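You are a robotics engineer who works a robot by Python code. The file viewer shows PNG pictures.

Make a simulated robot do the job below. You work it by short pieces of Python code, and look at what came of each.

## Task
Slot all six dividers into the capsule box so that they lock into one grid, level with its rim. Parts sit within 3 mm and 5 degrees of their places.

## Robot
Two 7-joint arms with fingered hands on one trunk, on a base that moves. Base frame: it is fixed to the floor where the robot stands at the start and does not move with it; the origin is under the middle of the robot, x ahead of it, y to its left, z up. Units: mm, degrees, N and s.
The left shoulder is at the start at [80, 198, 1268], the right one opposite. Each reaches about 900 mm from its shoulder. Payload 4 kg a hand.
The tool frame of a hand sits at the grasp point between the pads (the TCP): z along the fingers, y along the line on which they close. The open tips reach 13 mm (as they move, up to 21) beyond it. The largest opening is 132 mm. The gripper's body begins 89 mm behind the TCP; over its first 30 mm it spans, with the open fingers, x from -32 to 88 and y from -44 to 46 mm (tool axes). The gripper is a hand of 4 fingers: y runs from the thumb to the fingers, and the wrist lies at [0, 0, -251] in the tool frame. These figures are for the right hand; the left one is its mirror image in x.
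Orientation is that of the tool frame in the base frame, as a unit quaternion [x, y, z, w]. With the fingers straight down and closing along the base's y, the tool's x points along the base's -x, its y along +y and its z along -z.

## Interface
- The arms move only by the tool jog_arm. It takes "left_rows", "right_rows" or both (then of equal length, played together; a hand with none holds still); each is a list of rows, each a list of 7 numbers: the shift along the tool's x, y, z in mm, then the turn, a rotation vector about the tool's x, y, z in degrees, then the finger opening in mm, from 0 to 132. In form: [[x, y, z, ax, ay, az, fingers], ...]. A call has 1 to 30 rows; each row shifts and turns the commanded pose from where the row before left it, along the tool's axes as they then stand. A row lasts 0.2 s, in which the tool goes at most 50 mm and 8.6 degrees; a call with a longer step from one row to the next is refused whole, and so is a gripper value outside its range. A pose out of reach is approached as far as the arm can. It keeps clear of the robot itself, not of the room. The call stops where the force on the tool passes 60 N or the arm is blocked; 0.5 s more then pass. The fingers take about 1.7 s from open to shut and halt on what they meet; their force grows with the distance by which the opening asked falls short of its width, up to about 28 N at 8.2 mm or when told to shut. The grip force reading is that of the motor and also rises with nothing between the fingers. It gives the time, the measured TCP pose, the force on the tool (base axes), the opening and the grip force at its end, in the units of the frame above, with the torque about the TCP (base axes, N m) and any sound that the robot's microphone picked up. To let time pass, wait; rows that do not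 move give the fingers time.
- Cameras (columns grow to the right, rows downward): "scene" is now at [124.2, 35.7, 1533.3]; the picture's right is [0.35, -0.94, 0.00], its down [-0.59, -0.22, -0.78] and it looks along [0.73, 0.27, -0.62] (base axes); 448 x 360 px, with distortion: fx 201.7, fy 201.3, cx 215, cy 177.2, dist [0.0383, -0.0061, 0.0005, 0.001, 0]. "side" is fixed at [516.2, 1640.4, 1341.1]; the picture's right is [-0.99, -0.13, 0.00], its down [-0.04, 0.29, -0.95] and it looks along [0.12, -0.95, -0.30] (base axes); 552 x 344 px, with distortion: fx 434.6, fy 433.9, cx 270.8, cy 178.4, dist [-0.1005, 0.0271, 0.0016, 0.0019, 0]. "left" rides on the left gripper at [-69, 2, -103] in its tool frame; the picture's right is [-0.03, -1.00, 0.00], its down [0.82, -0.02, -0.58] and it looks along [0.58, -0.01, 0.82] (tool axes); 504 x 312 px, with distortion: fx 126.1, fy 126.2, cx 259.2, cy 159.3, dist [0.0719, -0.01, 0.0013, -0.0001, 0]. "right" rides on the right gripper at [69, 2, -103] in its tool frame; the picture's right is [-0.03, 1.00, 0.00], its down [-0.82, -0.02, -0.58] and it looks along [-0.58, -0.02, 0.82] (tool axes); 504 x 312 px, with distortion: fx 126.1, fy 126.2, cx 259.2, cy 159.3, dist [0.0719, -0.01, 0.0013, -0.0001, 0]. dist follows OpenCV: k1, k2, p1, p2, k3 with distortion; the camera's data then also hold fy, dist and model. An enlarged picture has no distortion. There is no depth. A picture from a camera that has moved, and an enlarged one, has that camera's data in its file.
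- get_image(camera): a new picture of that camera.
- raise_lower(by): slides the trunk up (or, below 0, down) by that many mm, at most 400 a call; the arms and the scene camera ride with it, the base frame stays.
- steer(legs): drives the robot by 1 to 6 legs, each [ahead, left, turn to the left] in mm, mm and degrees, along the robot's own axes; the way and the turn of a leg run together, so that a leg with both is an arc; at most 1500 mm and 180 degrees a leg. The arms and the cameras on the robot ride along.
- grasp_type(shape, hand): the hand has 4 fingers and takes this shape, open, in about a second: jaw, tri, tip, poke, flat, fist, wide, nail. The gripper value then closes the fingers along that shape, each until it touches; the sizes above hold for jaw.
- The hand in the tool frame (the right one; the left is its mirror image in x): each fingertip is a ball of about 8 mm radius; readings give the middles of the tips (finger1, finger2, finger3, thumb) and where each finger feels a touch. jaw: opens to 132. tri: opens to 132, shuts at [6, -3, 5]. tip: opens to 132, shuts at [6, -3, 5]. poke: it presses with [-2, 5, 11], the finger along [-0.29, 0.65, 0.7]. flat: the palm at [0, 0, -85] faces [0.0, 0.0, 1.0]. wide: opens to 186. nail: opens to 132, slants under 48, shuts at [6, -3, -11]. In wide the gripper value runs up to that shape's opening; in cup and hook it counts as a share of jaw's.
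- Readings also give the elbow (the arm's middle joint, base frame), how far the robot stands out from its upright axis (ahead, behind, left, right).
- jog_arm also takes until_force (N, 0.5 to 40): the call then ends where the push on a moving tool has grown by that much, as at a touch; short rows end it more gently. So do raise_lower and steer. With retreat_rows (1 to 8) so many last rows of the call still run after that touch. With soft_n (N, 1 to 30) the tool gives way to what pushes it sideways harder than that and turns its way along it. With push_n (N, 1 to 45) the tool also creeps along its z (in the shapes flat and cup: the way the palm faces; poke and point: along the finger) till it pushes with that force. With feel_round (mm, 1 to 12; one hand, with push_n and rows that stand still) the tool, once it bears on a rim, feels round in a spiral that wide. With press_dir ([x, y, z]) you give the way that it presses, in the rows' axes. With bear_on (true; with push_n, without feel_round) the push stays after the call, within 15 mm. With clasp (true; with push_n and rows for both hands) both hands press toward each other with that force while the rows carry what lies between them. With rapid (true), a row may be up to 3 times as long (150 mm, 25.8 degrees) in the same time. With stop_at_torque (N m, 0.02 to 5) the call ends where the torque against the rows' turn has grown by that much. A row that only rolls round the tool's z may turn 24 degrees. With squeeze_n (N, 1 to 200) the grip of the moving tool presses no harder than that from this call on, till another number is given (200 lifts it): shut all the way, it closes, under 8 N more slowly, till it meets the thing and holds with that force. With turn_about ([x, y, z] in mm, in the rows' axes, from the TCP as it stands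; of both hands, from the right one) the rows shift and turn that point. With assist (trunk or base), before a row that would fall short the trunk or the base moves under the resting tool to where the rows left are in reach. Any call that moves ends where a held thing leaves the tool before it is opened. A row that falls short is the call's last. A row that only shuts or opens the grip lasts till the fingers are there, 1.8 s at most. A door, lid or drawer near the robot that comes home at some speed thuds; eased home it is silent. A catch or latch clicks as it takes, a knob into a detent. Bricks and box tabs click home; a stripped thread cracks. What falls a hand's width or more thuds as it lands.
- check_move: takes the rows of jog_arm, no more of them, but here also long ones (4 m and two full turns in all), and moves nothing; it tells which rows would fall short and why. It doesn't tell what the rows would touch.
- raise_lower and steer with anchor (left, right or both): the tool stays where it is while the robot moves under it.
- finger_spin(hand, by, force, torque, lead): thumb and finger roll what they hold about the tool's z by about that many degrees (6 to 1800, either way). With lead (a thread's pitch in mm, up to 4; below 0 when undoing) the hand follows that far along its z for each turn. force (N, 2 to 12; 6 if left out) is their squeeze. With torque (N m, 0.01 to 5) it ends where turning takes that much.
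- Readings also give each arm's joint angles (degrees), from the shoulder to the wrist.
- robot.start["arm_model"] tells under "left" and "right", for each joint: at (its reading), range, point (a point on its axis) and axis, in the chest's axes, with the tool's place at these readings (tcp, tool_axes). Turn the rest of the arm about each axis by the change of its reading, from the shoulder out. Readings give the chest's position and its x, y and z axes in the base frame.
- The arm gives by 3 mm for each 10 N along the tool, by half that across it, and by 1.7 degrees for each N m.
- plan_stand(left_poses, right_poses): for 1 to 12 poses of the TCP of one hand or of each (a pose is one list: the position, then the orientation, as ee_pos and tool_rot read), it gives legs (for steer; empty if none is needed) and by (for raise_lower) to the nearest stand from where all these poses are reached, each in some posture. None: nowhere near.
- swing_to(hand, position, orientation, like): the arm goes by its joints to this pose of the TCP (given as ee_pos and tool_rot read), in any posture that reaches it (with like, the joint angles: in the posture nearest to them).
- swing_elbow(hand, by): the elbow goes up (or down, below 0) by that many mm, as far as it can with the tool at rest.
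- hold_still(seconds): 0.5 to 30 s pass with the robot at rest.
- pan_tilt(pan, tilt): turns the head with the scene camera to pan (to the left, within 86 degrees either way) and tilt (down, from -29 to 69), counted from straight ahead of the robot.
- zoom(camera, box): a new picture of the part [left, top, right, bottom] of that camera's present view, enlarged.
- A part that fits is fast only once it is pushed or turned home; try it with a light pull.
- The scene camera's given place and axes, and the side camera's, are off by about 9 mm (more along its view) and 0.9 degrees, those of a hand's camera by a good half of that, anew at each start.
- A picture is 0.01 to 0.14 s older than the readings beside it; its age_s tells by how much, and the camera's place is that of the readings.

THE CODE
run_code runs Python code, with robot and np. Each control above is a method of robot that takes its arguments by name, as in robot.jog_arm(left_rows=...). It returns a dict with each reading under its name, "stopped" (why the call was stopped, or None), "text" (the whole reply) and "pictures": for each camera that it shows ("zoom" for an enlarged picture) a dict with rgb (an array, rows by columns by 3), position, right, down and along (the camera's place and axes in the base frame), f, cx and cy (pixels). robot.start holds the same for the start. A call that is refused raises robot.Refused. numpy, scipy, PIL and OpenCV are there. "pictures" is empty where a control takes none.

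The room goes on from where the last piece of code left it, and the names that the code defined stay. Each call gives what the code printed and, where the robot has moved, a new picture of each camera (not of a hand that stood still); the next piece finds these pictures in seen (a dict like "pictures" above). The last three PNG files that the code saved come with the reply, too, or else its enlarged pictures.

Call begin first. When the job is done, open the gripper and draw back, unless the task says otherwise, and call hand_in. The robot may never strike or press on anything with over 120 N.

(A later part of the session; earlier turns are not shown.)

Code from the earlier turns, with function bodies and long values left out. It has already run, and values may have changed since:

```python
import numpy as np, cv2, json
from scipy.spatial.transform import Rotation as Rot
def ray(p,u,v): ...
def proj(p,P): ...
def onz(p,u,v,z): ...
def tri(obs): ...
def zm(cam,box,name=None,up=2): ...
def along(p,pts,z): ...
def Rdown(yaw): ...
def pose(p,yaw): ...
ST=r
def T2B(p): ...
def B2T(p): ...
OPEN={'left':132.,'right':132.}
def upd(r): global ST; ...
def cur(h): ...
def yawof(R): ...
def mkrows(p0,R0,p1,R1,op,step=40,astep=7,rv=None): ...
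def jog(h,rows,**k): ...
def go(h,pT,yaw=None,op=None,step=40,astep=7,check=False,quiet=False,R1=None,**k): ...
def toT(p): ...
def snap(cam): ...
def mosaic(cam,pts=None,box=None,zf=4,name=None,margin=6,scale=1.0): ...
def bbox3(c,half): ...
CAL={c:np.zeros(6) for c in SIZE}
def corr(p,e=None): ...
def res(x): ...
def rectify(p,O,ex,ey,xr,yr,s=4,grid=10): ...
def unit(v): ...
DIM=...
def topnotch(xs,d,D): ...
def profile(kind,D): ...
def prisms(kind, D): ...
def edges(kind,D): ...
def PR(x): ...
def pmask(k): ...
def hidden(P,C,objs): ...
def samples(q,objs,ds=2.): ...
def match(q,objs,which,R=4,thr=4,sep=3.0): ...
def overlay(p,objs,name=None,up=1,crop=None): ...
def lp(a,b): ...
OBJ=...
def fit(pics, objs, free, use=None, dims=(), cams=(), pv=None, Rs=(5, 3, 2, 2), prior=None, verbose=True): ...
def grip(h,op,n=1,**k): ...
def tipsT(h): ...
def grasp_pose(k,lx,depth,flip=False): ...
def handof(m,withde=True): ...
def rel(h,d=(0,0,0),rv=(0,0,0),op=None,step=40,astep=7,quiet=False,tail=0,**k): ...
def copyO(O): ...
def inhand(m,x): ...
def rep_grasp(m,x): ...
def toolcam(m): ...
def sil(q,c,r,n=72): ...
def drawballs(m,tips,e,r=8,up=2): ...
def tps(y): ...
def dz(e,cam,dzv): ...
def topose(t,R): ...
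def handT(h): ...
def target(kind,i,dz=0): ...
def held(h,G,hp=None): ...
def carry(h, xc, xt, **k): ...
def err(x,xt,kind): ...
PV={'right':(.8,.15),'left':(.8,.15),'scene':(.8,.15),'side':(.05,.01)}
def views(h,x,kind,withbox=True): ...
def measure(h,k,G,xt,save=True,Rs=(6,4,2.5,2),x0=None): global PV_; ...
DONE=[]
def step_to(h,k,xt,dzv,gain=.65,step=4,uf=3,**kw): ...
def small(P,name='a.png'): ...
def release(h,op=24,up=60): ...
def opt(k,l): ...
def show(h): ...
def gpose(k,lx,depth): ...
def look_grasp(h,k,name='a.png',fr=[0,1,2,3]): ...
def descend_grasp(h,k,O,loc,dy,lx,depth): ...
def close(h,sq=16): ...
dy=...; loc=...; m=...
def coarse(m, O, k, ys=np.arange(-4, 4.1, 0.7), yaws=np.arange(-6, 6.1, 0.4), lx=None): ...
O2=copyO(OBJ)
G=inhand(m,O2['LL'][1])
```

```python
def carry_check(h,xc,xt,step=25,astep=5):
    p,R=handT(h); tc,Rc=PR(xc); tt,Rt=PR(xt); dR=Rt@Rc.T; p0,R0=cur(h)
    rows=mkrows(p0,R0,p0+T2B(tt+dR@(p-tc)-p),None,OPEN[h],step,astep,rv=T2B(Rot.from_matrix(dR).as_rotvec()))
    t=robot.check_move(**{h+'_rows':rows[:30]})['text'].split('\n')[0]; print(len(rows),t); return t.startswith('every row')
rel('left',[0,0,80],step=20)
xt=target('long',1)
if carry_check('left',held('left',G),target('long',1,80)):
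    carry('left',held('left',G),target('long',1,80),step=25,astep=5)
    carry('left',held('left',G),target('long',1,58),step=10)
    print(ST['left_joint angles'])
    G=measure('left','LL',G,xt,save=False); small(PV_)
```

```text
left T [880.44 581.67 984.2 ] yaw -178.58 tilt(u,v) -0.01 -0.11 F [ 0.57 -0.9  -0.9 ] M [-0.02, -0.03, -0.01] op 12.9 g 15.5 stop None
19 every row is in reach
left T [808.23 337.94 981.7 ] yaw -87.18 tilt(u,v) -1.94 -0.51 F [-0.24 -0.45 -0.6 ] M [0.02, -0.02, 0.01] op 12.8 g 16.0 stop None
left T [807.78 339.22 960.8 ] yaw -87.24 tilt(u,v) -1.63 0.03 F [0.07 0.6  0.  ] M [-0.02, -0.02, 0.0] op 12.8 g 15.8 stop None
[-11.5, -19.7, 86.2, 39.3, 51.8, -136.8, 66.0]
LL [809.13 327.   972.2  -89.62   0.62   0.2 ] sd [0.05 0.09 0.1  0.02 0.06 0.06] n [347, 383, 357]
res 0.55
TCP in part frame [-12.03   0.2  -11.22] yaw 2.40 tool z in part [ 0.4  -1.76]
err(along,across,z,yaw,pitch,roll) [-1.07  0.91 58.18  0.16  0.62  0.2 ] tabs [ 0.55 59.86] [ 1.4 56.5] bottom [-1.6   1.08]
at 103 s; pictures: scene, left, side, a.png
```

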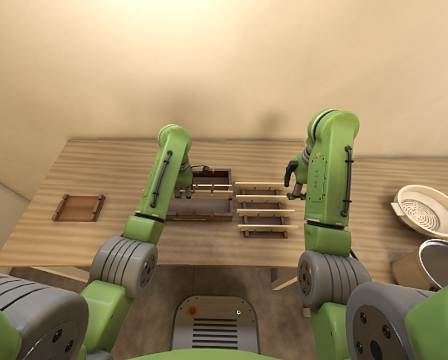

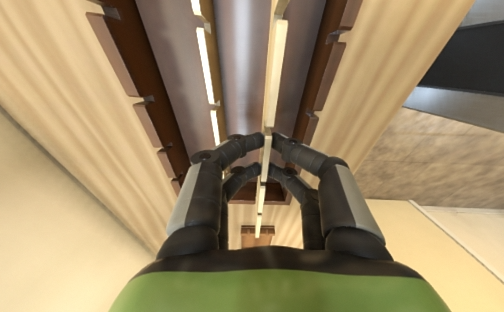

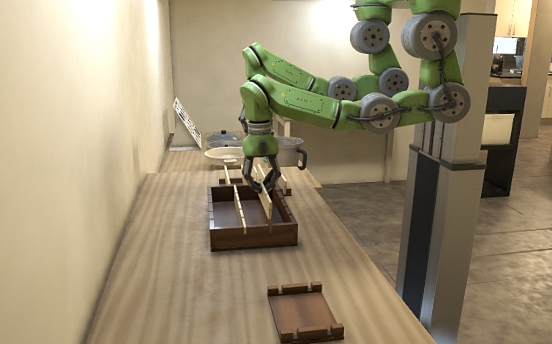

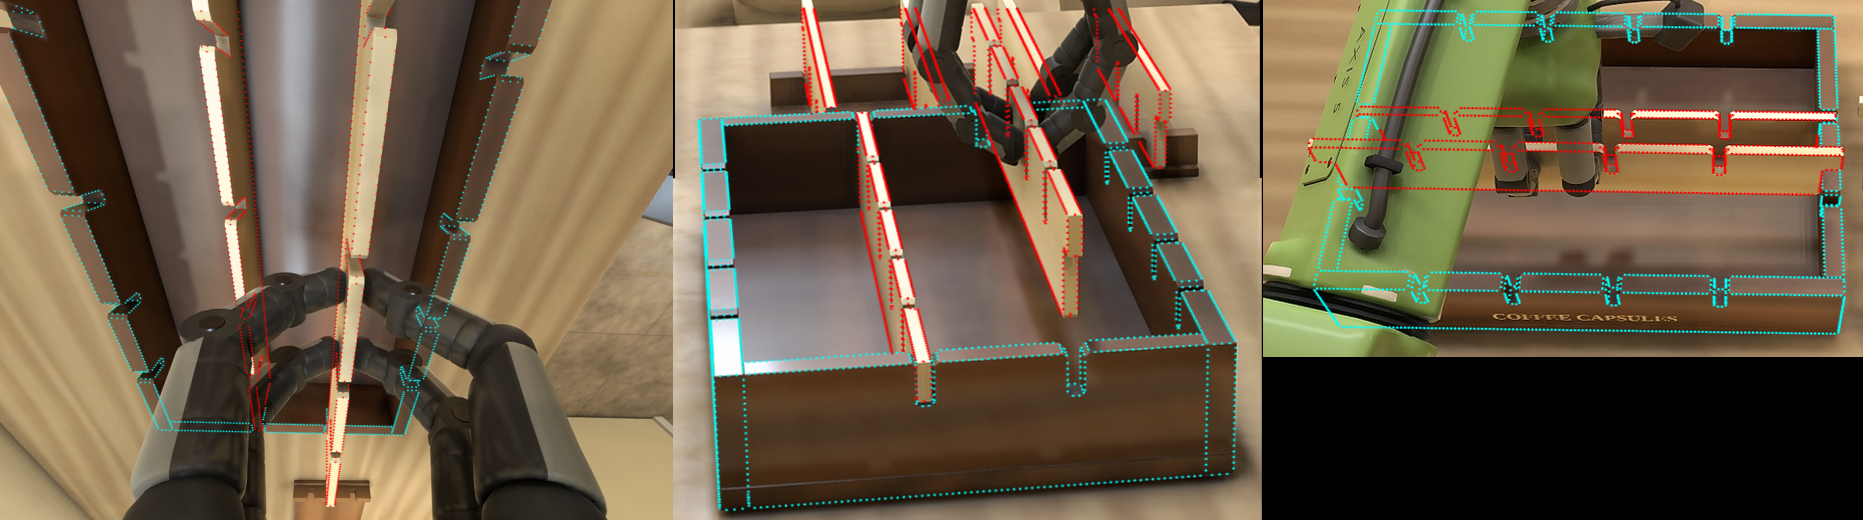

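```python
def lower(h,k,xt,levels,uf=4.5,gain=.65):
    global G
    for dzv in levels:
        step_to(h,k,xt,dzv,gain=gain,step=2.5,uf=uf)
        st=ST['stopped']
        G=measure(h,k,G,xt,save=False)
        if st: break
    small(PV_)
lower('left','LL',xt,[52,35])
```

```text
left T [808.67 337.29 954.5 ] yaw -87.75 tilt(u,v) -1.76 -0.35 F [0.02 0.41 0.3 ] M [0.04, -0.02, 0.0] op 12.8 g 16.4 stop None
LL [808.33 325.96 965.23 -90.07   0.19   0.09] sd [0.05 0.09 0.1  0.02 0.06 0.06] n [353, 391, 355]
res 0.56
TCP in part frame [-12.05   0.21 -11.32] yaw 2.38 tool z in part [ 0.41 -1.75]
err(along,across,z,yaw,pitch,roll) [-0.04  0.1  51.21 -0.29  0.19  0.09] tabs [ 0.91 51.71] [-0.66 50.71] bottom [-0.19  0.18]
left T [811.02 337.85 938.3 ] yaw -87.18 tilt(u,v) -1.74 -0.20 F [ 0.2  -0.37 -0.8 ] M [0.03, -0.01, 0.0] op 12.4 g 16.1 stop None
LL [809.7  326.   949.58 -89.62   0.39   0.08] sd [0.04 0.09 0.1  0.02 0.06 0.06] n [364, 413, 344]
res 0.55
TCP in part frame [-12.03   0.22 -11.17] yaw 2.46 tool z in part [ 0.62 -1.79]
err(along,across,z,yaw,pitch,roll) [-0.07  1.47 35.55  0.16  0.39  0.08] tabs [ 1.08 36.62] [ 1.93 34.49] bottom [-0.4   1.55]
at 106 s; pictures: scene, left, side, a.png
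```

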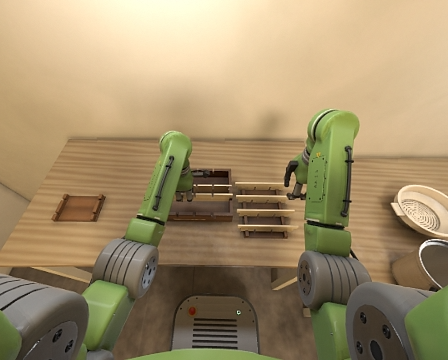

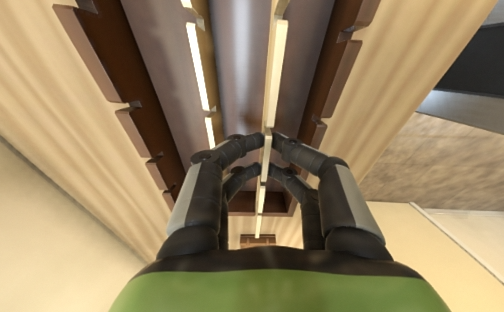

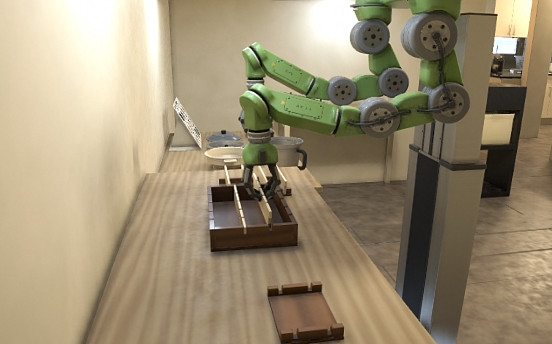

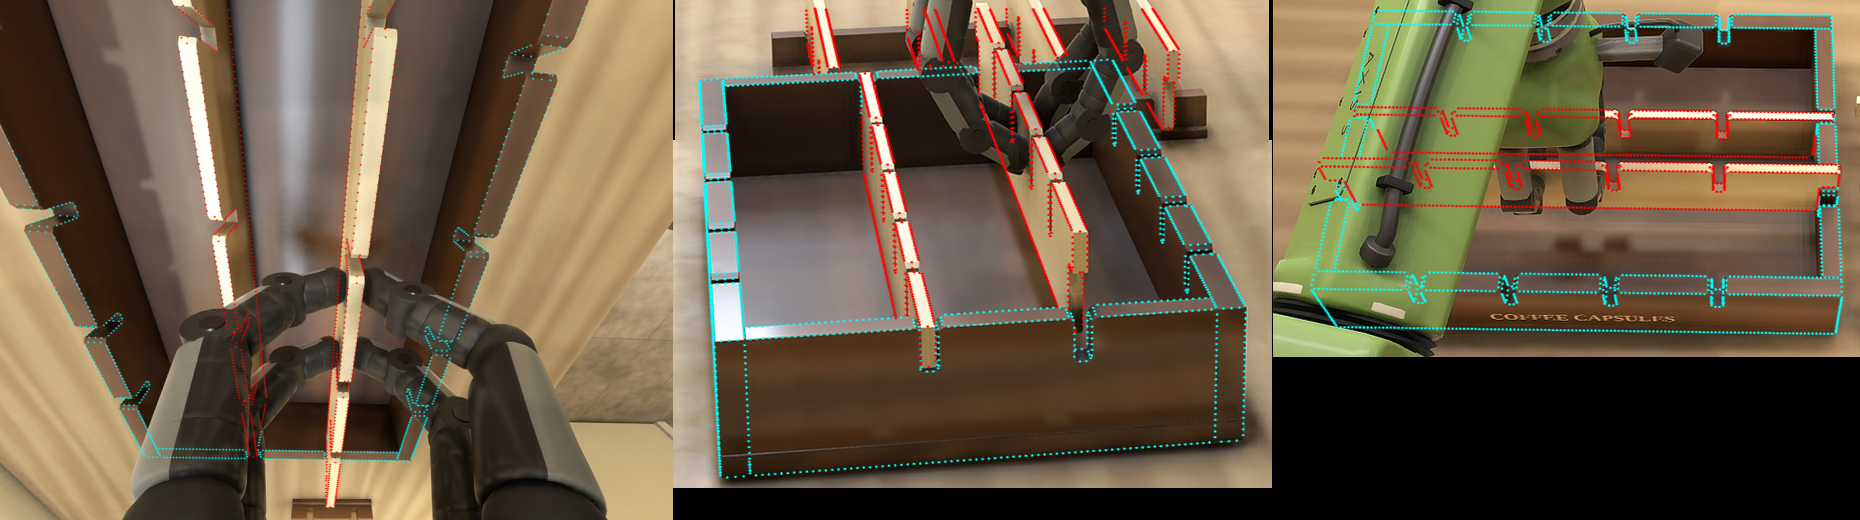

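```python
lower('left','LL',xt,[21,10],gain=.5)
```

```text
left T [809.24 336.39 924.1 ] yaw -87.34 tilt(u,v) -1.74 -0.20 F [ 0.43 -3.88  1.1 ] M [0.19, -0.02, 0.0] op 12.4 g 16.3 stop None
LL [808.84 324.59 935.45 -90.     2.76   0.03] sd [0.04 0.1  0.1  0.02 0.06 0.06] n [371, 390, 344]
res 0.56
TCP in part frame [-12.26   0.28 -11.35] yaw 2.79 tool z in part [ 2.82 -1.69]
err(along,across,z,yaw,pitch,roll) [ 1.34  0.61 21.43 -0.22  2.76  0.03] tabs [ 1.21 28.9 ] [ 0.03 13.99] bottom [-1.02  0.64]
left T [809.39 338.33 912.8 ] yaw -87.28 tilt(u,v) -2.11 -1.95 F [-0.01 -1.46 -0.3 ] M [0.04, -0.0, 0.02] op 12.3 g 16.2 stop None
LL [808.33 326.65 924.15 -89.82   0.06  -0.23] sd [0.04 0.1  0.1  0.02 0.06 0.06] n [354, 343, 351]
res 0.56
TCP in part frame [-12.19   0.23 -11.18] yaw 2.55 tool z in part [ 1.99 -1.67]
err(along,across,z,yaw,pitch,roll) [-0.72  0.1  10.12 -0.04  0.06 -0.23] tabs [ 0.15 10.3 ] [-0.08  9.95] bottom [-0.78 -0.09]
at 109 s; pictures: scene, left, side, a.png
```

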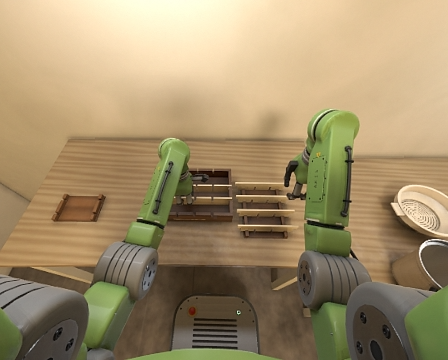

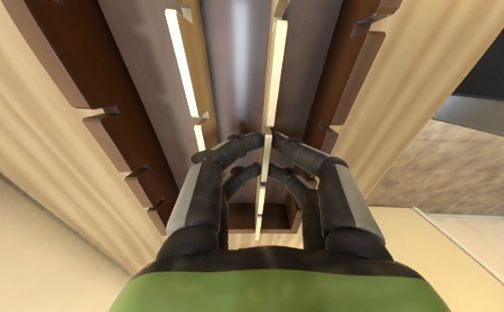

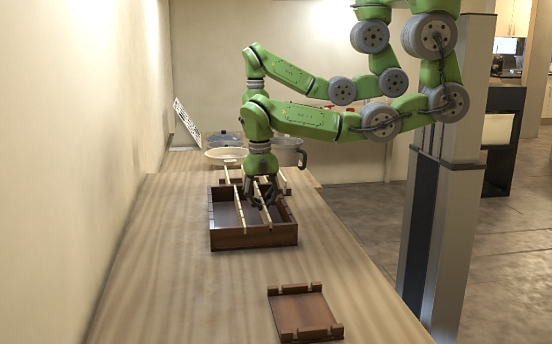

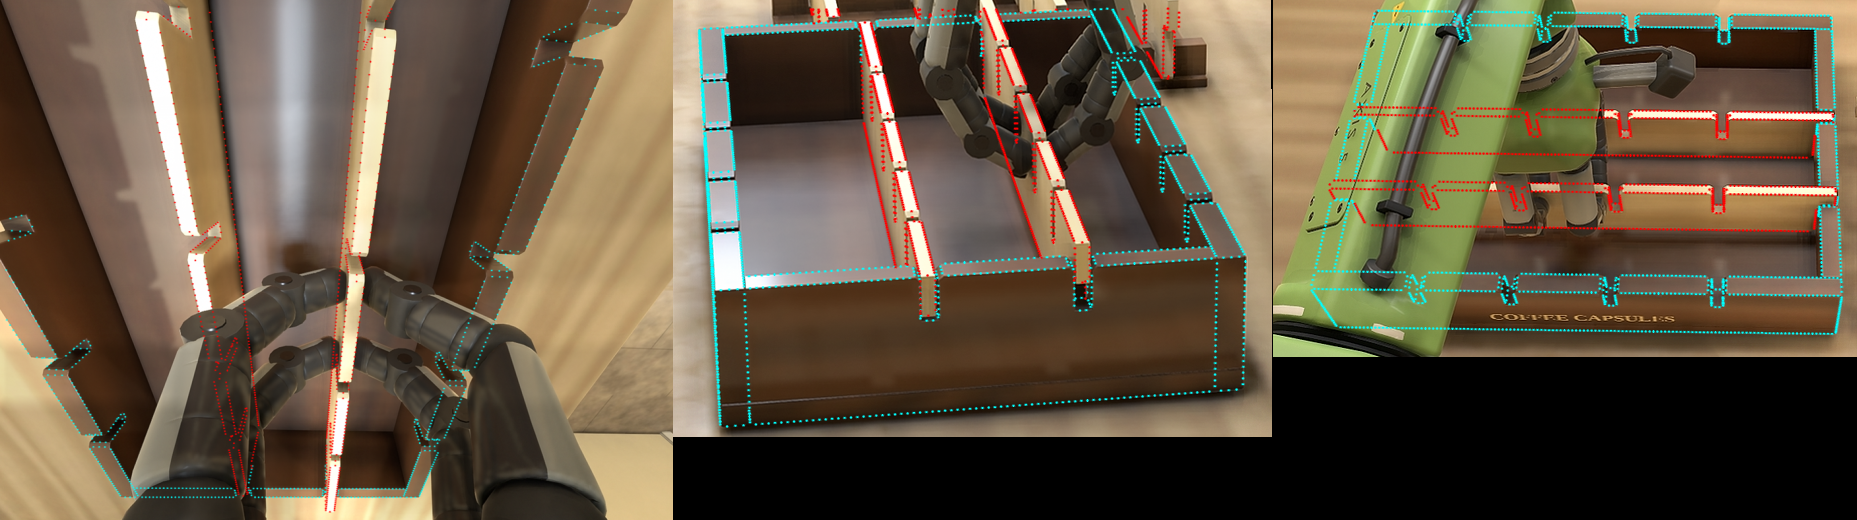

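```python
rel('left',[0,-0.9,-11.8],step=2,until_force=4.5)
G=measure('left','LL',G,xt,save=False); small(PV_[1:])
```

```text
left T [808.91 336.7  902.9 ] yaw -87.37 tilt(u,v) -1.88 -2.06 F [-0.12  1.39  3.8 ] M [0.06, 0.02, 0.02] op 12.4 g 16.2 stop None
LL [808.8  325.23 913.79 -89.78   0.03  -0.3 ] sd [0.04 0.1  0.1  0.02 0.07 0.07] n [349, 316, 360]
res 0.55
TCP in part frame [-12.05   0.27 -11.4 ] yaw 2.51 tool z in part [ 1.95 -1.49]
err(along,across,z,yaw,pitch,roll) [ 0.7   0.57 -0.23  0.    0.03 -0.3 ] tabs [ 0.48 -0.15] [ 0.48 -0.32] bottom [0.67 0.31]
at 110 s; pictures: scene, left, side, a.png
```

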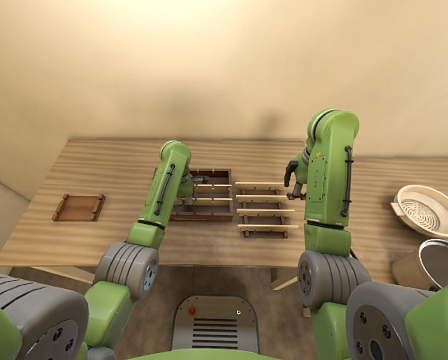

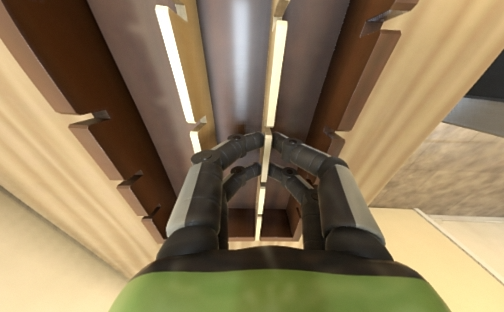

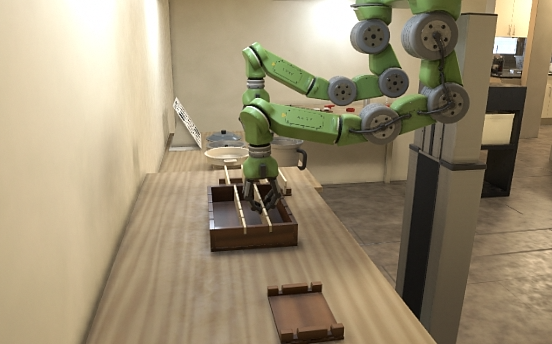

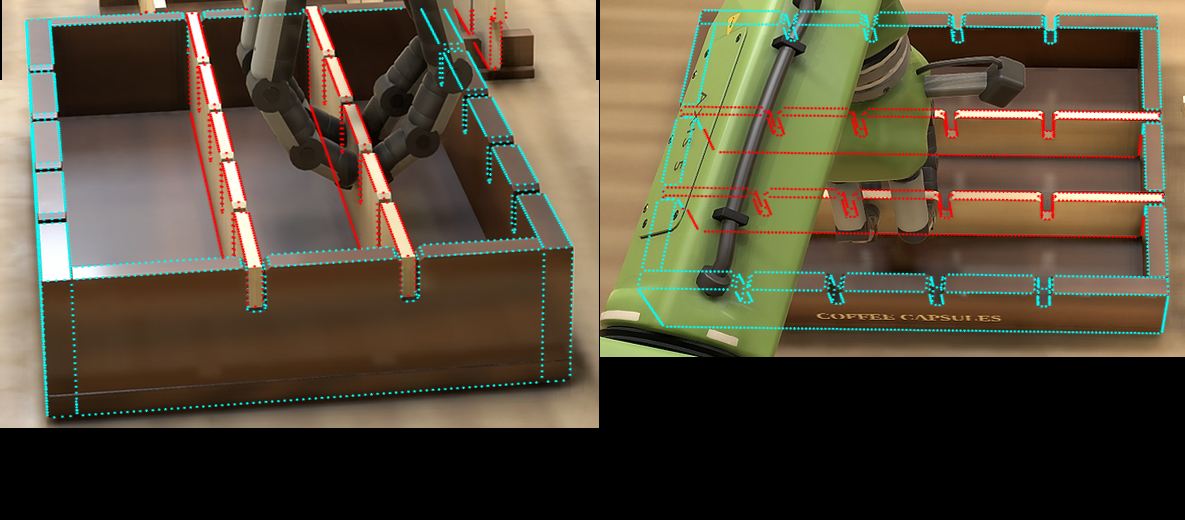

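```python
rel('left',[-0.3,0.6,0.8],tail=1)
release('left',up=90); DONE.append('LL')
go('left',[800,600,1030],-90)
go('left',[730,740,1070],-90)
def survey(keys,name='a.png'):
    global PV_
    pts=bbox3(OBJ['box'][1][:3]+[0,0,-20],[107,162,40])
    P=[mosaic('side',pts=pts,zf=6,margin=4),mosaic('scene',pts=pts,zf=6,margin=4)]
    fit(P,OBJ,{},use=['box'],pv=PV,Rs=(5,3),verbose=False)
    fr={k:[0,1,2,3,4,5] for k in keys}; fr['box']=[0,1,3]
    fit(P,OBJ,fr,pv=PV,Rs=(4,2.5,2)); PV_=P
    for k in keys: print(k,end=' '); err(OBJ[k][1],target(OBJ[k][0],SLOT[k]),OBJ[k][0])
    small(P,name)
SLOT={'LR':2,'LL':1}
survey(DONE)
```

```text
left T [809.01 336.67 902.9 ] yaw -87.37 tilt(u,v) -1.88 -2.06 F [-0.42  1.06  2.2 ] M [0.0, 0.0, -0.04] op 12.4 g 16.5 stop None
left T [808.89 337.33 903.1 ] yaw -87.43 tilt(u,v) -2.02 -1.88 F [ 1.21 -0.14  0.4 ] M [0.02, 0.0, -0.03] op 23.7 g 0.0 stop None
left T [810.98 337.34 990.6 ] yaw -87.37 tilt(u,v) -1.88 -2.06 F [0.68 0.53 1.2 ] M [0.01, 0.02, -0.04] op 24.8 g 0.0 stop None
left T [ 798.67  602.04 1029.6 ] yaw -89.88 tilt(u,v) -0.02 -0.16 F [-0.46 -0.49  0.4 ] M [0.01, -0.01, 0.0] op 24.8 g 0.0 stop None
left T [ 728.37  739.29 1073.5 ] yaw -89.88 tilt(u,v) -0.07 0.09 F [-0.16  0.15 -0.7 ] M [0.01, -0.0, 0.0] op 24.8 g 0.1 stop None
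LR [870.41 326.56 913.94 -89.76  -0.06   0.1 ] sd [0.21 0.29 0.11 0.03 0.06 0.1 ] n [310, 513]
LL [808.63 325.83 913.83 -89.75  -0.05  -0.01] sd [0.21 0.28 0.1  0.03 0.06 0.11] n [351, 527]
box [848.11 326.69 914.02   0.25   0.     0.  ] sd [0.21 0.26 0.02] n [1164, 1281]
res 0.4
LR err(along,across,z,yaw,pitch,roll) [ 0.23  0.44 -0.08 -0.01 -0.06  0.1 ] tabs [ 0.49 -0.24] [0.44 0.09] bottom [0.28 0.52]
LL err(along,across,z,yaw,pitch,roll) [ 0.69  0.41 -0.19  0.   -0.05 -0.01] tabs [ 0.4  -0.32] [ 0.41 -0.06] bottom [0.73 0.4 ]
at 120 s; pictures: scene, left, side, a.png
```

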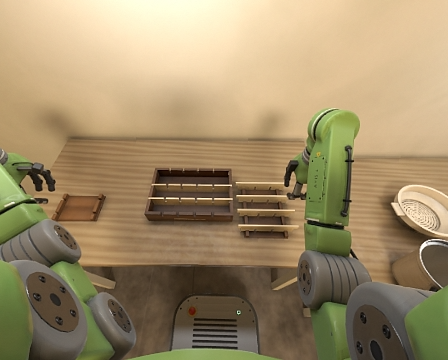

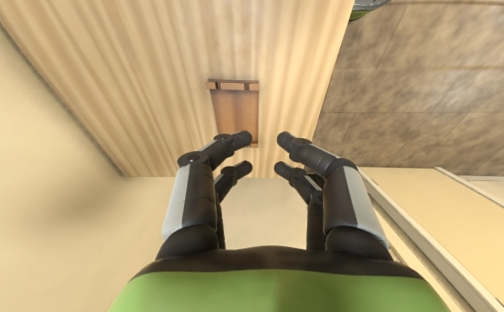

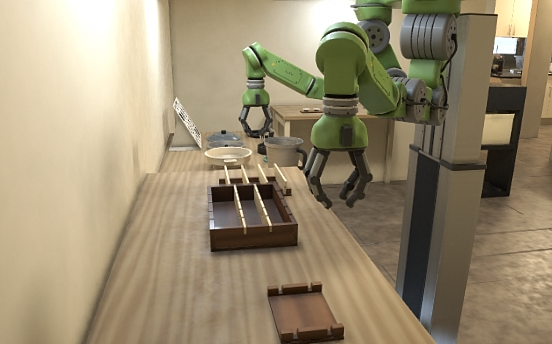

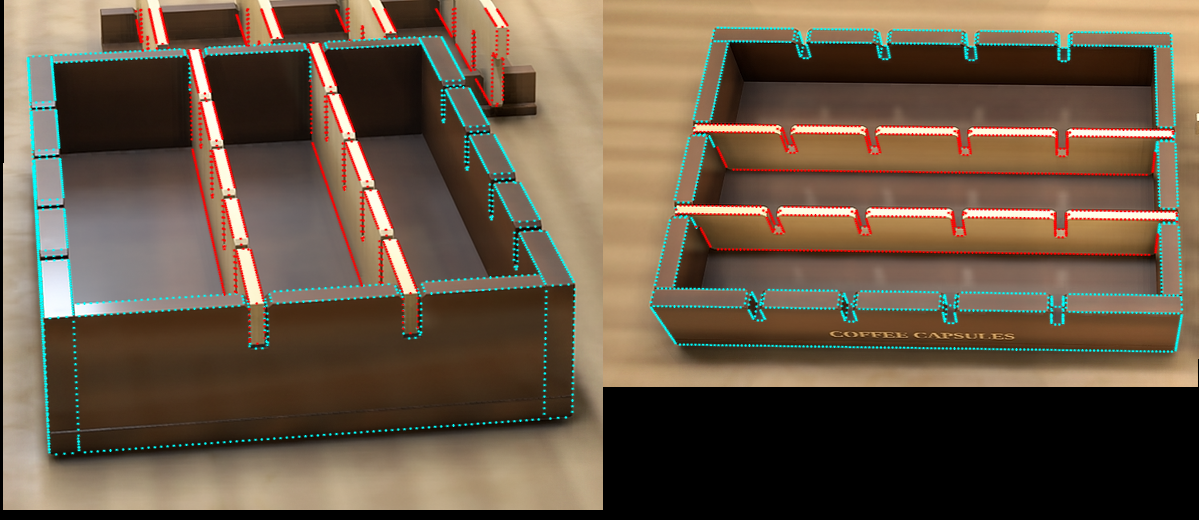

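```python
LX=-9.; DEP=9.
def approach(k,hy):
    P=gpose(k,LX,DEP)
    p,_=handT('right')
    if p[2]<985: rel('right',[0,0,1000-p[2]])
    go('right',P+[0,0,95],hy,op=28,step=30)
    go('right',P+[0,0,32],hy,step=15)
    print(ST['right_joint angles'])
    return look_grasp('right',k)
def descend_grasp(h,k,O,loc,dy,lx,depth,dy0=-1.4):
    t,R=PR(O[k][1]); d=R@(np.array([lx,0,-depth])-loc); d[:2]*=.7
    rel(h,d,[0,0,(dy0-dy)*.6],step=8,until_force=4)
    return look_grasp(h,k)
m,O2,loc,dy=approach('s4',89.1)
```

```text
right T [885.85  37.58 998.7 ] yaw 89.23 tilt(u,v) -0.02 -0.16 F [-0.04  0.22 -0.5 ] M [-0.05, 0.01, 0.03] op 27.9 g 0.0 stop None
right T [888.08  34.85 936.1 ] yaw 89.23 tilt(u,v) -0.02 -0.16 F [0.36 0.52 0.2 ] M [0.01, -0.0, -0.01] op 27.9 g 0.0 stop None
[-1.1, 3.3, 59.3, 41.9, 131.5, 131.9, -46.5]
s4 [886.63  43.21 912.54  90.46   0.     0.  ] sd [0.04 0.33 1.2  0.03] n [228]
res 0.41
TCP in part frame [-8.85 -2.71 24.15] yaw -1.28 tool z in part [-0.25  0.16]
at 123 s; pictures: scene, right, side, a.png
```

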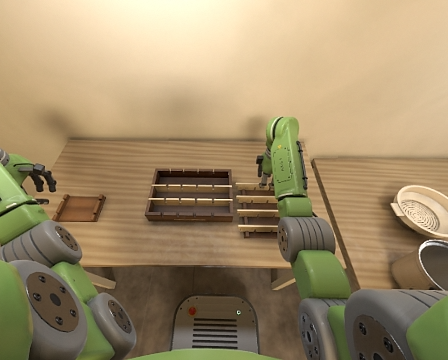

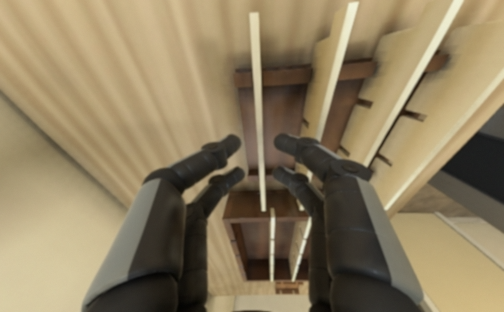

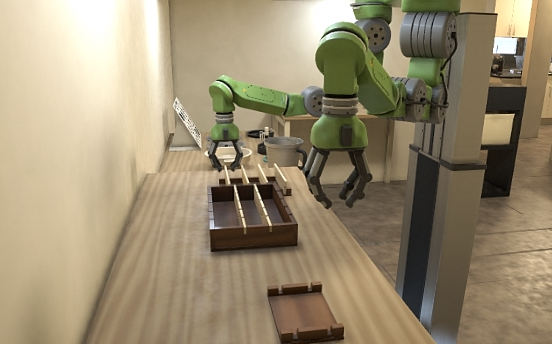

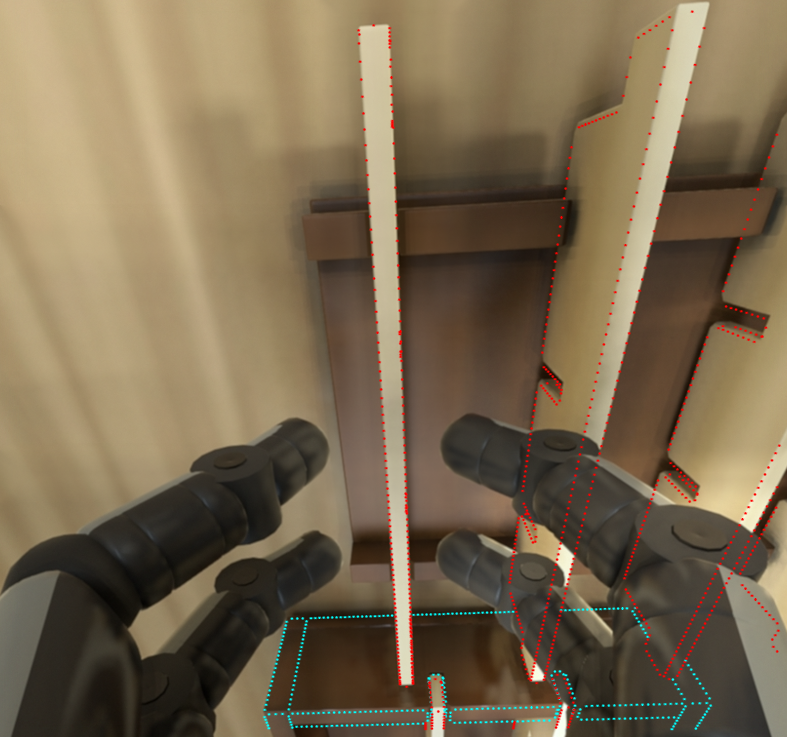

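```python
def pick(k,m,O2,loc,dy):
    global G
    m,O2,loc,dy=descend_grasp('right',k,O2,loc,dy,LX,DEP)
    for i in range(3):
        if ST['stopped']: return False
        if abs(loc[1])<.8 and abs(loc[0]-LX)<1.2: break
        t,R=PR(O2[k][1]); d=R@(np.array([LX,0,loc[2]])-loc)*.7
        rel('right',d); m,O2,loc,dy=look_grasp('right',k)
    if abs(loc[1])>1.3: return False
    close('right')
    x=O2[k][1].copy(); G=inhand(m,x)
    rel('right',[0,0,24],step=4,until_force=5)
    if ST['stopped']: return False
    m=mosaic('right',box=[140,0,380,230],zf=3.5)
    O=copyO(OBJ); O[k]=('short',held('right',G,handof(m))); coarse(m,O,k,ys=np.arange(-2,2.1,.5),yaws=np.arange(-3,3.1,.3))
    fit([m],O,{k:[0,1,2,3]},use=[k],Rs=(6,4,3,2)); overlay(m,O,'a.png'); rep_grasp(m,O[k][1]); G=inhand(m,O[k][1]); OBJ[k]=O[k]
    return True
print(pick('s4',m,O2,loc,dy))
```

```text
right T [884.54  34.53 903.4 ] yaw 89.23 tilt(u,v) -0.02 -0.16 F [-0.24 -0.45  0.  ] M [-0.01, 0.02, -0.01] op 27.9 g 0.1 stop None
s4 [886.71  45.23 910.51  90.42   0.     0.  ] sd [0.06 0.51 0.71 0.03] n [240]
res 0.44
TCP in part frame [-10.42   0.98  -6.87] yaw -1.22 tool z in part [-0.21  0.12]
right T [885.58  34.85 903.7 ] yaw 89.23 tilt(u,v) -0.02 -0.16 F [ 0.5   0.27 -0.7 ] M [-0.03, -0.01, -0.02] op 27.9 g 0.1 stop None
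s4 [887.06  44.64 910.93  90.43   0.     0.  ] sd [0.06 0.63 0.72 0.03] n [235]
res 0.46
TCP in part frame [-8.28  0.92 -7.08] yaw -1.23 tool z in part [-0.37  0.14]
right T [887.82  33.98 904.2 ] yaw 89.23 tilt(u,v) -0.02 -0.16 F [ 0.38 -0.11  0.8 ] M [-0.0, 0.02, 0.02] op 27.9 g 0.0 stop None
s4 [887.9   45.51 912.07  90.38   0.     0.  ] sd [0.06 3.25 0.87 0.03] n [211]
res 0.44
TCP in part frame [-9.7  -1.3  -7.68] yaw -1.23 tool z in part [-0.25  0.09]
right T [887.71  36.1  903.2 ] yaw 89.23 tilt(u,v) -0.02 -0.16 F [-0.32 -0.01  0.2 ] M [-0.01, 0.0, -0.01] op 27.9 g 0.0 stop None
s4 [887.97  43.27 912.13  90.43   0.     0.  ] sd [0.1  1.41 1.04 0.04] n [138]
res 0.44
TCP in part frame [-8.14 -0.02 -7.67] yaw -1.22 tool z in part [-0.28  0.15]
right T [887.84  36.17 903.2 ] yaw 89.23 tilt(u,v) -0.02 -0.16 F [-0.83 -0.7   0.3 ] M [0.01, 0.02, -0.01] op 12.3 g 15.2 stop None
[[18.0, 7.8, 1.5], [-17.9, 9.0, 3.4], [-17.6, -8.2, 3.6], [17.7, -9.1, 3.3]] [[18.0, 1.7, 1.9], [-19.0, 2.6, 2.7], [-18.0, -3.5, 2.2], [18.7, -4.3, 3.2]]
right T [885.83  35.71 929.1 ] yaw 89.07 tilt(u,v) -0.12 -0.23 F [-0.33 -0.42 -0.4 ] M [-0.01, -0.05, -0.01] op 12.4 g 15.3 stop None
coarse [73.81  0.5   0.6 ]
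s4 [887.36  47.35 945.39  90.44   0.08  -0.03] sd [0.12 1.52 1.19 0.05] n [130]
res 0.56
TCP in part frame [ -9.95  -0.75 -16.85] yaw -1.65 tool z in part [-0.28  0.15]
True
at 130 s; pictures: scene, right, side, a.png
```

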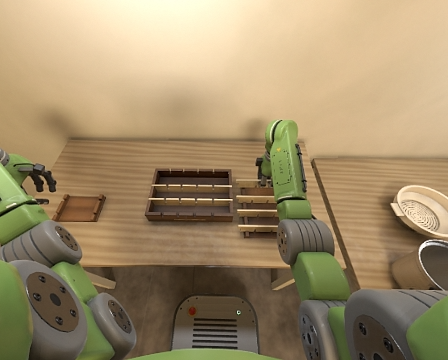

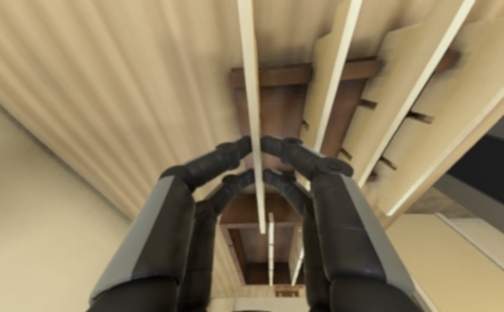

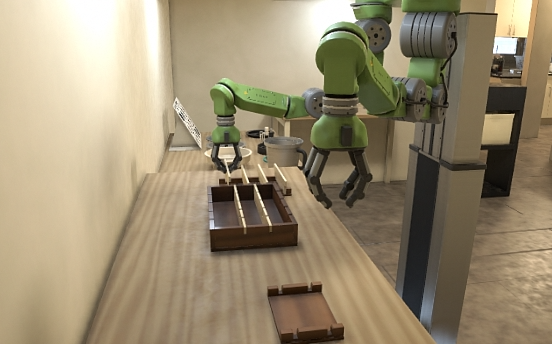

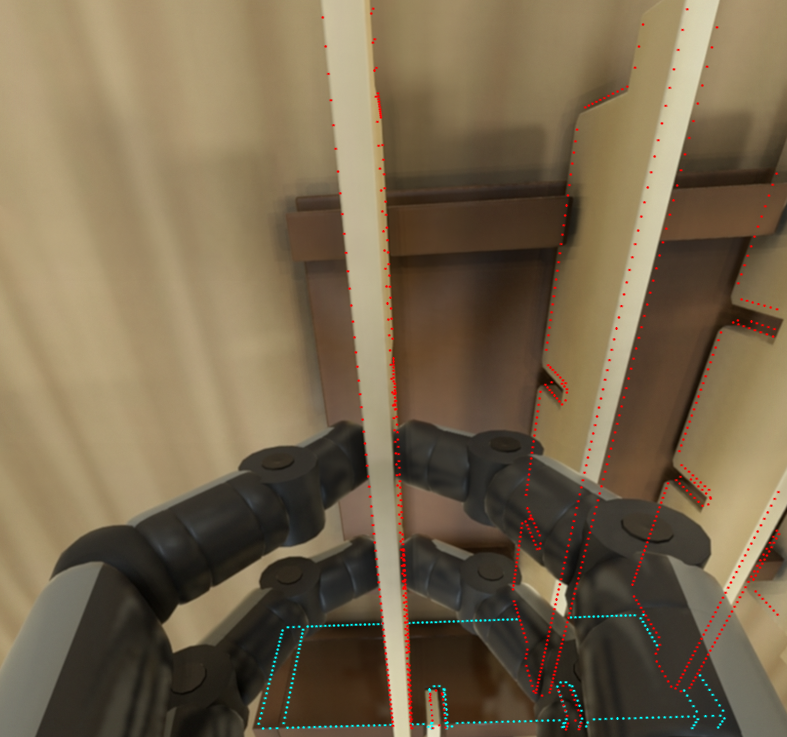

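```python
def mkG(loc,dy,same):
    # part frame -> tool; same: part x along tool x
    Rh=Rot.from_euler('z',dy+(180 if same else 0),degrees=True).as_matrix()@Rot.from_quat([0,1,0,0]).as_matrix()
    return -Rh.T@np.array(loc,float),Rh.T
print(G); G=mkG([-9,0,-8.5],-1.65,False); print(G, held('right',G))
def to_slot(k,i):
    global G,xt
    SLOT[k]=i; xt=target('short',i)
    x=held('right',G); rel('right',[0,0,1000-x[2]],step=15)
    if not carry_check('right',held('right',G),target('short',i,84)): return
    carry('right',held('right',G),target('short',i,84),step=25,astep=5)
    carry('right',held('right',G),target('short',i,60),step=10)
    print(ST['right_joint angles'])
    G=measure('right',k,G,xt,save=False,Rs=(8,5,3,2)); small(PV_)
to_slot('s4',1)
```

```text
(array([ -9.84,   1.07, -16.89]), array([[-1.  ,  0.03,  0.  ],
       [ 0.03,  1.  ,  0.  ],
       [-0.  ,  0.  , -1.  ]]))
(array([-9.  ,  0.26, -8.5 ]), array([[-1.  ,  0.03,  0.  ],
       [ 0.03,  1.  ,  0.  ],
       [ 0.  ,  0.  , -1.  ]])) [885.73  44.75 937.56  90.72   0.23   0.12]
right T [888.6   35.21 989.8 ] yaw 88.65 tilt(u,v) -0.05 -0.32 F [0.25 0.86 0.3 ] M [0.03, -0.02, -0.02] op 12.4 g 16.1 stop None
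19 every row is in reach
right T [833.27 422.83 992.8 ] yaw -1.13 tilt(u,v) -0.08 0.24 F [-0.1 -0.7 -0.2] M [0.04, 0.03, 0.02] op 12.4 g 16.0 stop None
right T [840.51 428.73 963.1 ] yaw -1.13 tilt(u,v) 0.15 0.21 F [-0.12 -0.07 -0.3 ] M [0.03, -0.01, -0.03] op 12.9 g 15.9 stop None
[-42.9, 45.8, 10.3, 46.7, 134.1, 128.4, 87.9]
s4 [848.39 427.85 973.25   0.42  -0.35   0.5 ] sd [0.11 0.07 0.06 0.03 0.04 0.08] n [227, 304, 243]
res 0.55
TCP in part frame [-7.78 -0.25 -8.59] yaw -1.54 tool z in part [-0.3  -0.26]
err(along,across,z,yaw,pitch,roll) [ 0.71  2.6  59.23  0.17 -0.35  0.5 ] tabs [ 2.45 58.62] [ 3.05 59.85] bottom [1.01 3.03]
at 137 s; pictures: scene, right, side, a.png
```

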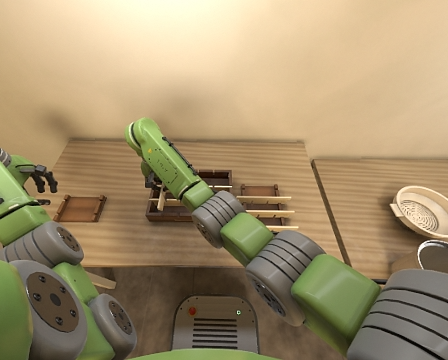

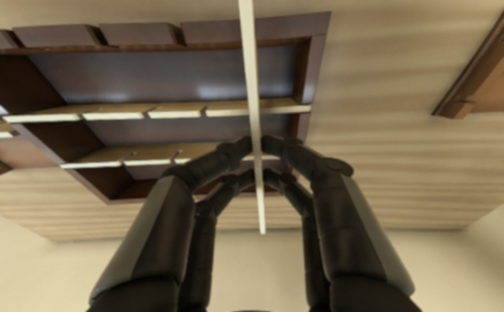

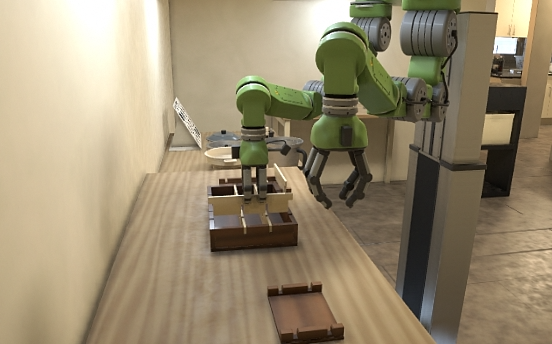

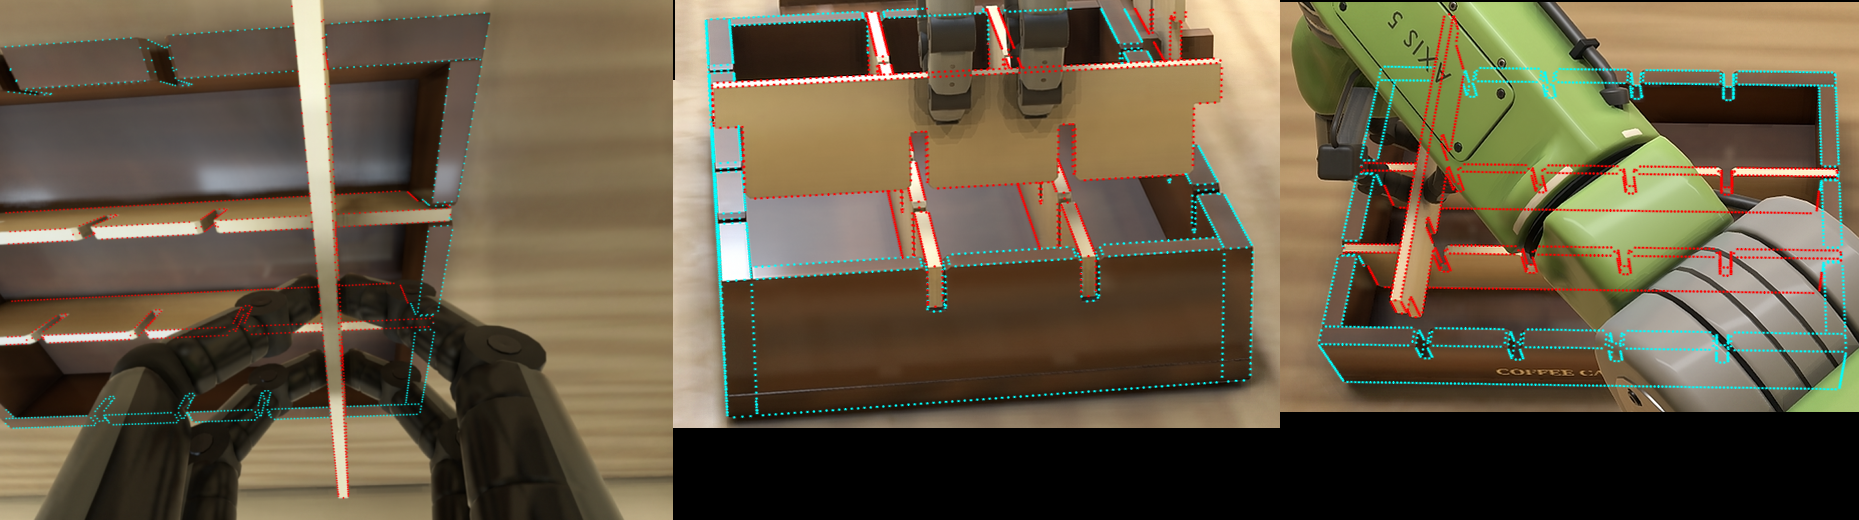

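```python
xt=xt+[0.3,-0.25,0,0,0,0]
lower('right','s4',xt,[53,42,27],gain=.65,uf=4)
```

```text
right T [840.06 425.74 959.2 ] yaw -1.71 tilt(u,v) -0.18 -0.43 F [ 0.08  0.29 -0.9 ] M [0.01, 0.04, -0.02] op 12.9 g 16.1 stop None
s4 [848.46 425.46 967.38  -0.12  -0.2   -0.17] sd [0.13 0.06 0.06 0.03 0.04 0.09] n [210, 297, 250]
res 0.55
TCP in part frame [-7.72 -0.23 -8.53] yaw -1.54 tool z in part [-0.31 -0.26]
err(along,across,z,yaw,pitch,roll) [ 0.47  0.46 53.36 -0.37 -0.2  -0.17] tabs [ 1.05 53.  ] [-0.23 53.71] bottom [0.65 0.31]
right T [839.8  424.14 947.3 ] yaw -1.12 tilt(u,v) -0.20 -0.55 F [1.17 0.08 0.  ] M [0.01, -0.0, -0.02] op 12.9 g 16.0 stop None
s4 [847.67 425.54 955.62   0.34  -0.07  -0.26] sd [0.1  0.06 0.06 0.03 0.04 0.08] n [214, 311, 239]
res 0.56
TCP in part frame [-7.58 -0.25 -8.52] yaw -1.52 tool z in part [-0.35 -0.23]
err(along,across,z,yaw,pitch,roll) [-0.32  0.55 41.6   0.1  -0.07 -0.26] tabs [ 0.3  41.47] [ 0.64 41.72] bottom [-0.26  0.33]
right T [839.56 427.24 932.4 ] yaw -1.24 tilt(u,v) -0.24 -0.08 F [ 1.12 -0.43 -0.4 ] M [0.02, 0.02, 0.02] op 12.9 g 16.0 stop None
s4 [848.29 426.27 940.27   0.29  -0.02   0.08] sd [0.16 0.06 0.07 0.04 0.05 0.09] n [185, 216, 213]
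res 0.57
TCP in part frame [-7.78 -0.26 -8.47] yaw -1.48 tool z in part [-0.34 -0.13]
err(along,across,z,yaw,pitch,roll) [ 0.31  1.27 26.24  0.05 -0.02  0.08] tabs [ 1.22 26.2 ] [ 1.38 26.29] bottom [0.33 1.34]
at 141 s; pictures: scene, right, side, a.png
```

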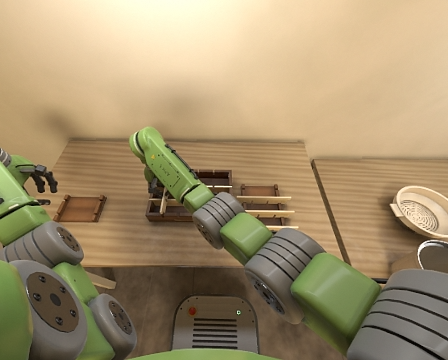

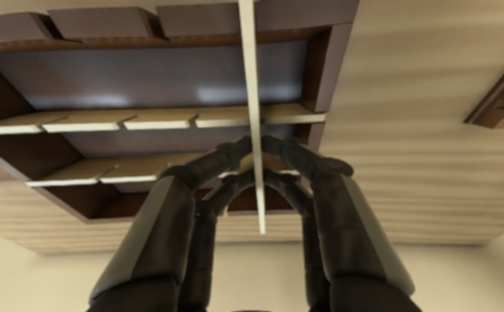

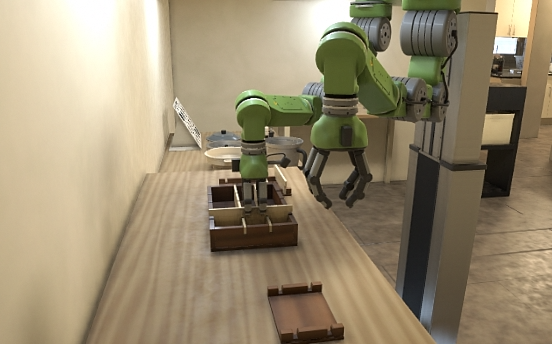

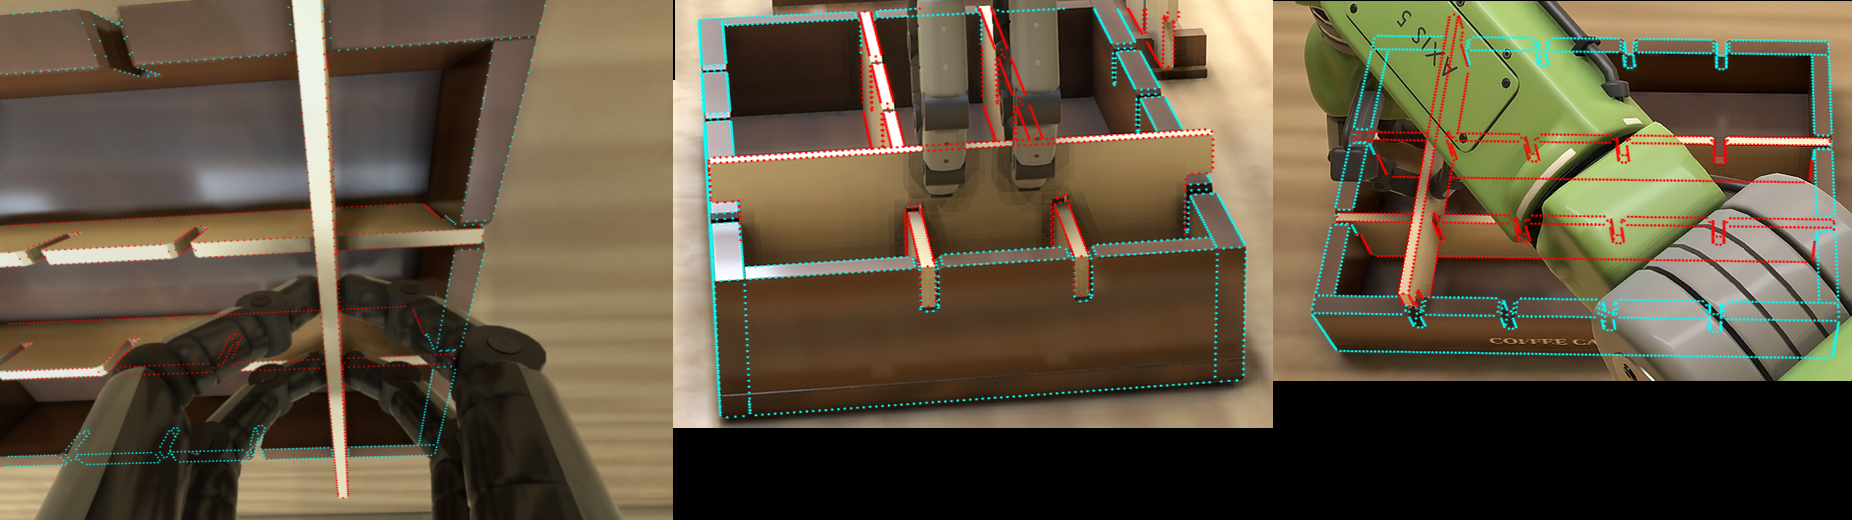

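```python
lower('right','s4',xt,[19,10],gain=.7,uf=4.5)
print(ST.get('right_touch'))
```

```text
right T [840.5  424.77 924.6 ] yaw -1.24 tilt(u,v) -0.34 0.05 F [ 0.45 -0.24 -0.4 ] M [0.02, -0.01, 0.0] op 12.9 g 16.2 stop None
s4 [848.2  424.68 932.83   0.36  -0.07   0.13] sd [0.17 0.06 0.07 0.04 0.05 0.09] n [196, 185, 177]
res 0.59
TCP in part frame [-7.87 -0.21 -8.46] yaw -1.53 tool z in part [-0.38 -0.13]
err(along,across,z,yaw,pitch,roll) [ 0.21 -0.32 18.81  0.11 -0.07  0.13] tabs [-0.48 18.68] [-0.09 18.93] bottom [ 0.27 -0.21]
right T [839.39 424.89 915.3 ] yaw -1.59 tilt(u,v) -0.38 -0.17 F [ 0.04 -0.22 -1.  ] M [-0.01, 0.02, -0.02] op 12.9 g 16.1 stop None
s4 [847.94 425.84 924.8    0.19  -0.09  -0.21] sd [0.17 0.05 0.07 0.04 0.05 0.09] n [202, 193, 176]
res 0.58
TCP in part frame [-7.95 -0.12 -8.45] yaw -1.76 tool z in part [-0.48  0.07]
err(along,across,z,yaw,pitch,roll) [-0.05  0.84 10.77 -0.06 -0.09 -0.21] tabs [ 0.88 10.62] [ 0.67 10.93] bottom [0.02 0.66]
[[18.6, 1.4, 1.8], [-19.6, 3.9, 2.2], [-17.6, -1.8, 1.8], [17.9, -4.1, 2.0]]
at 144 s; pictures: scene, right, side, a.png
```

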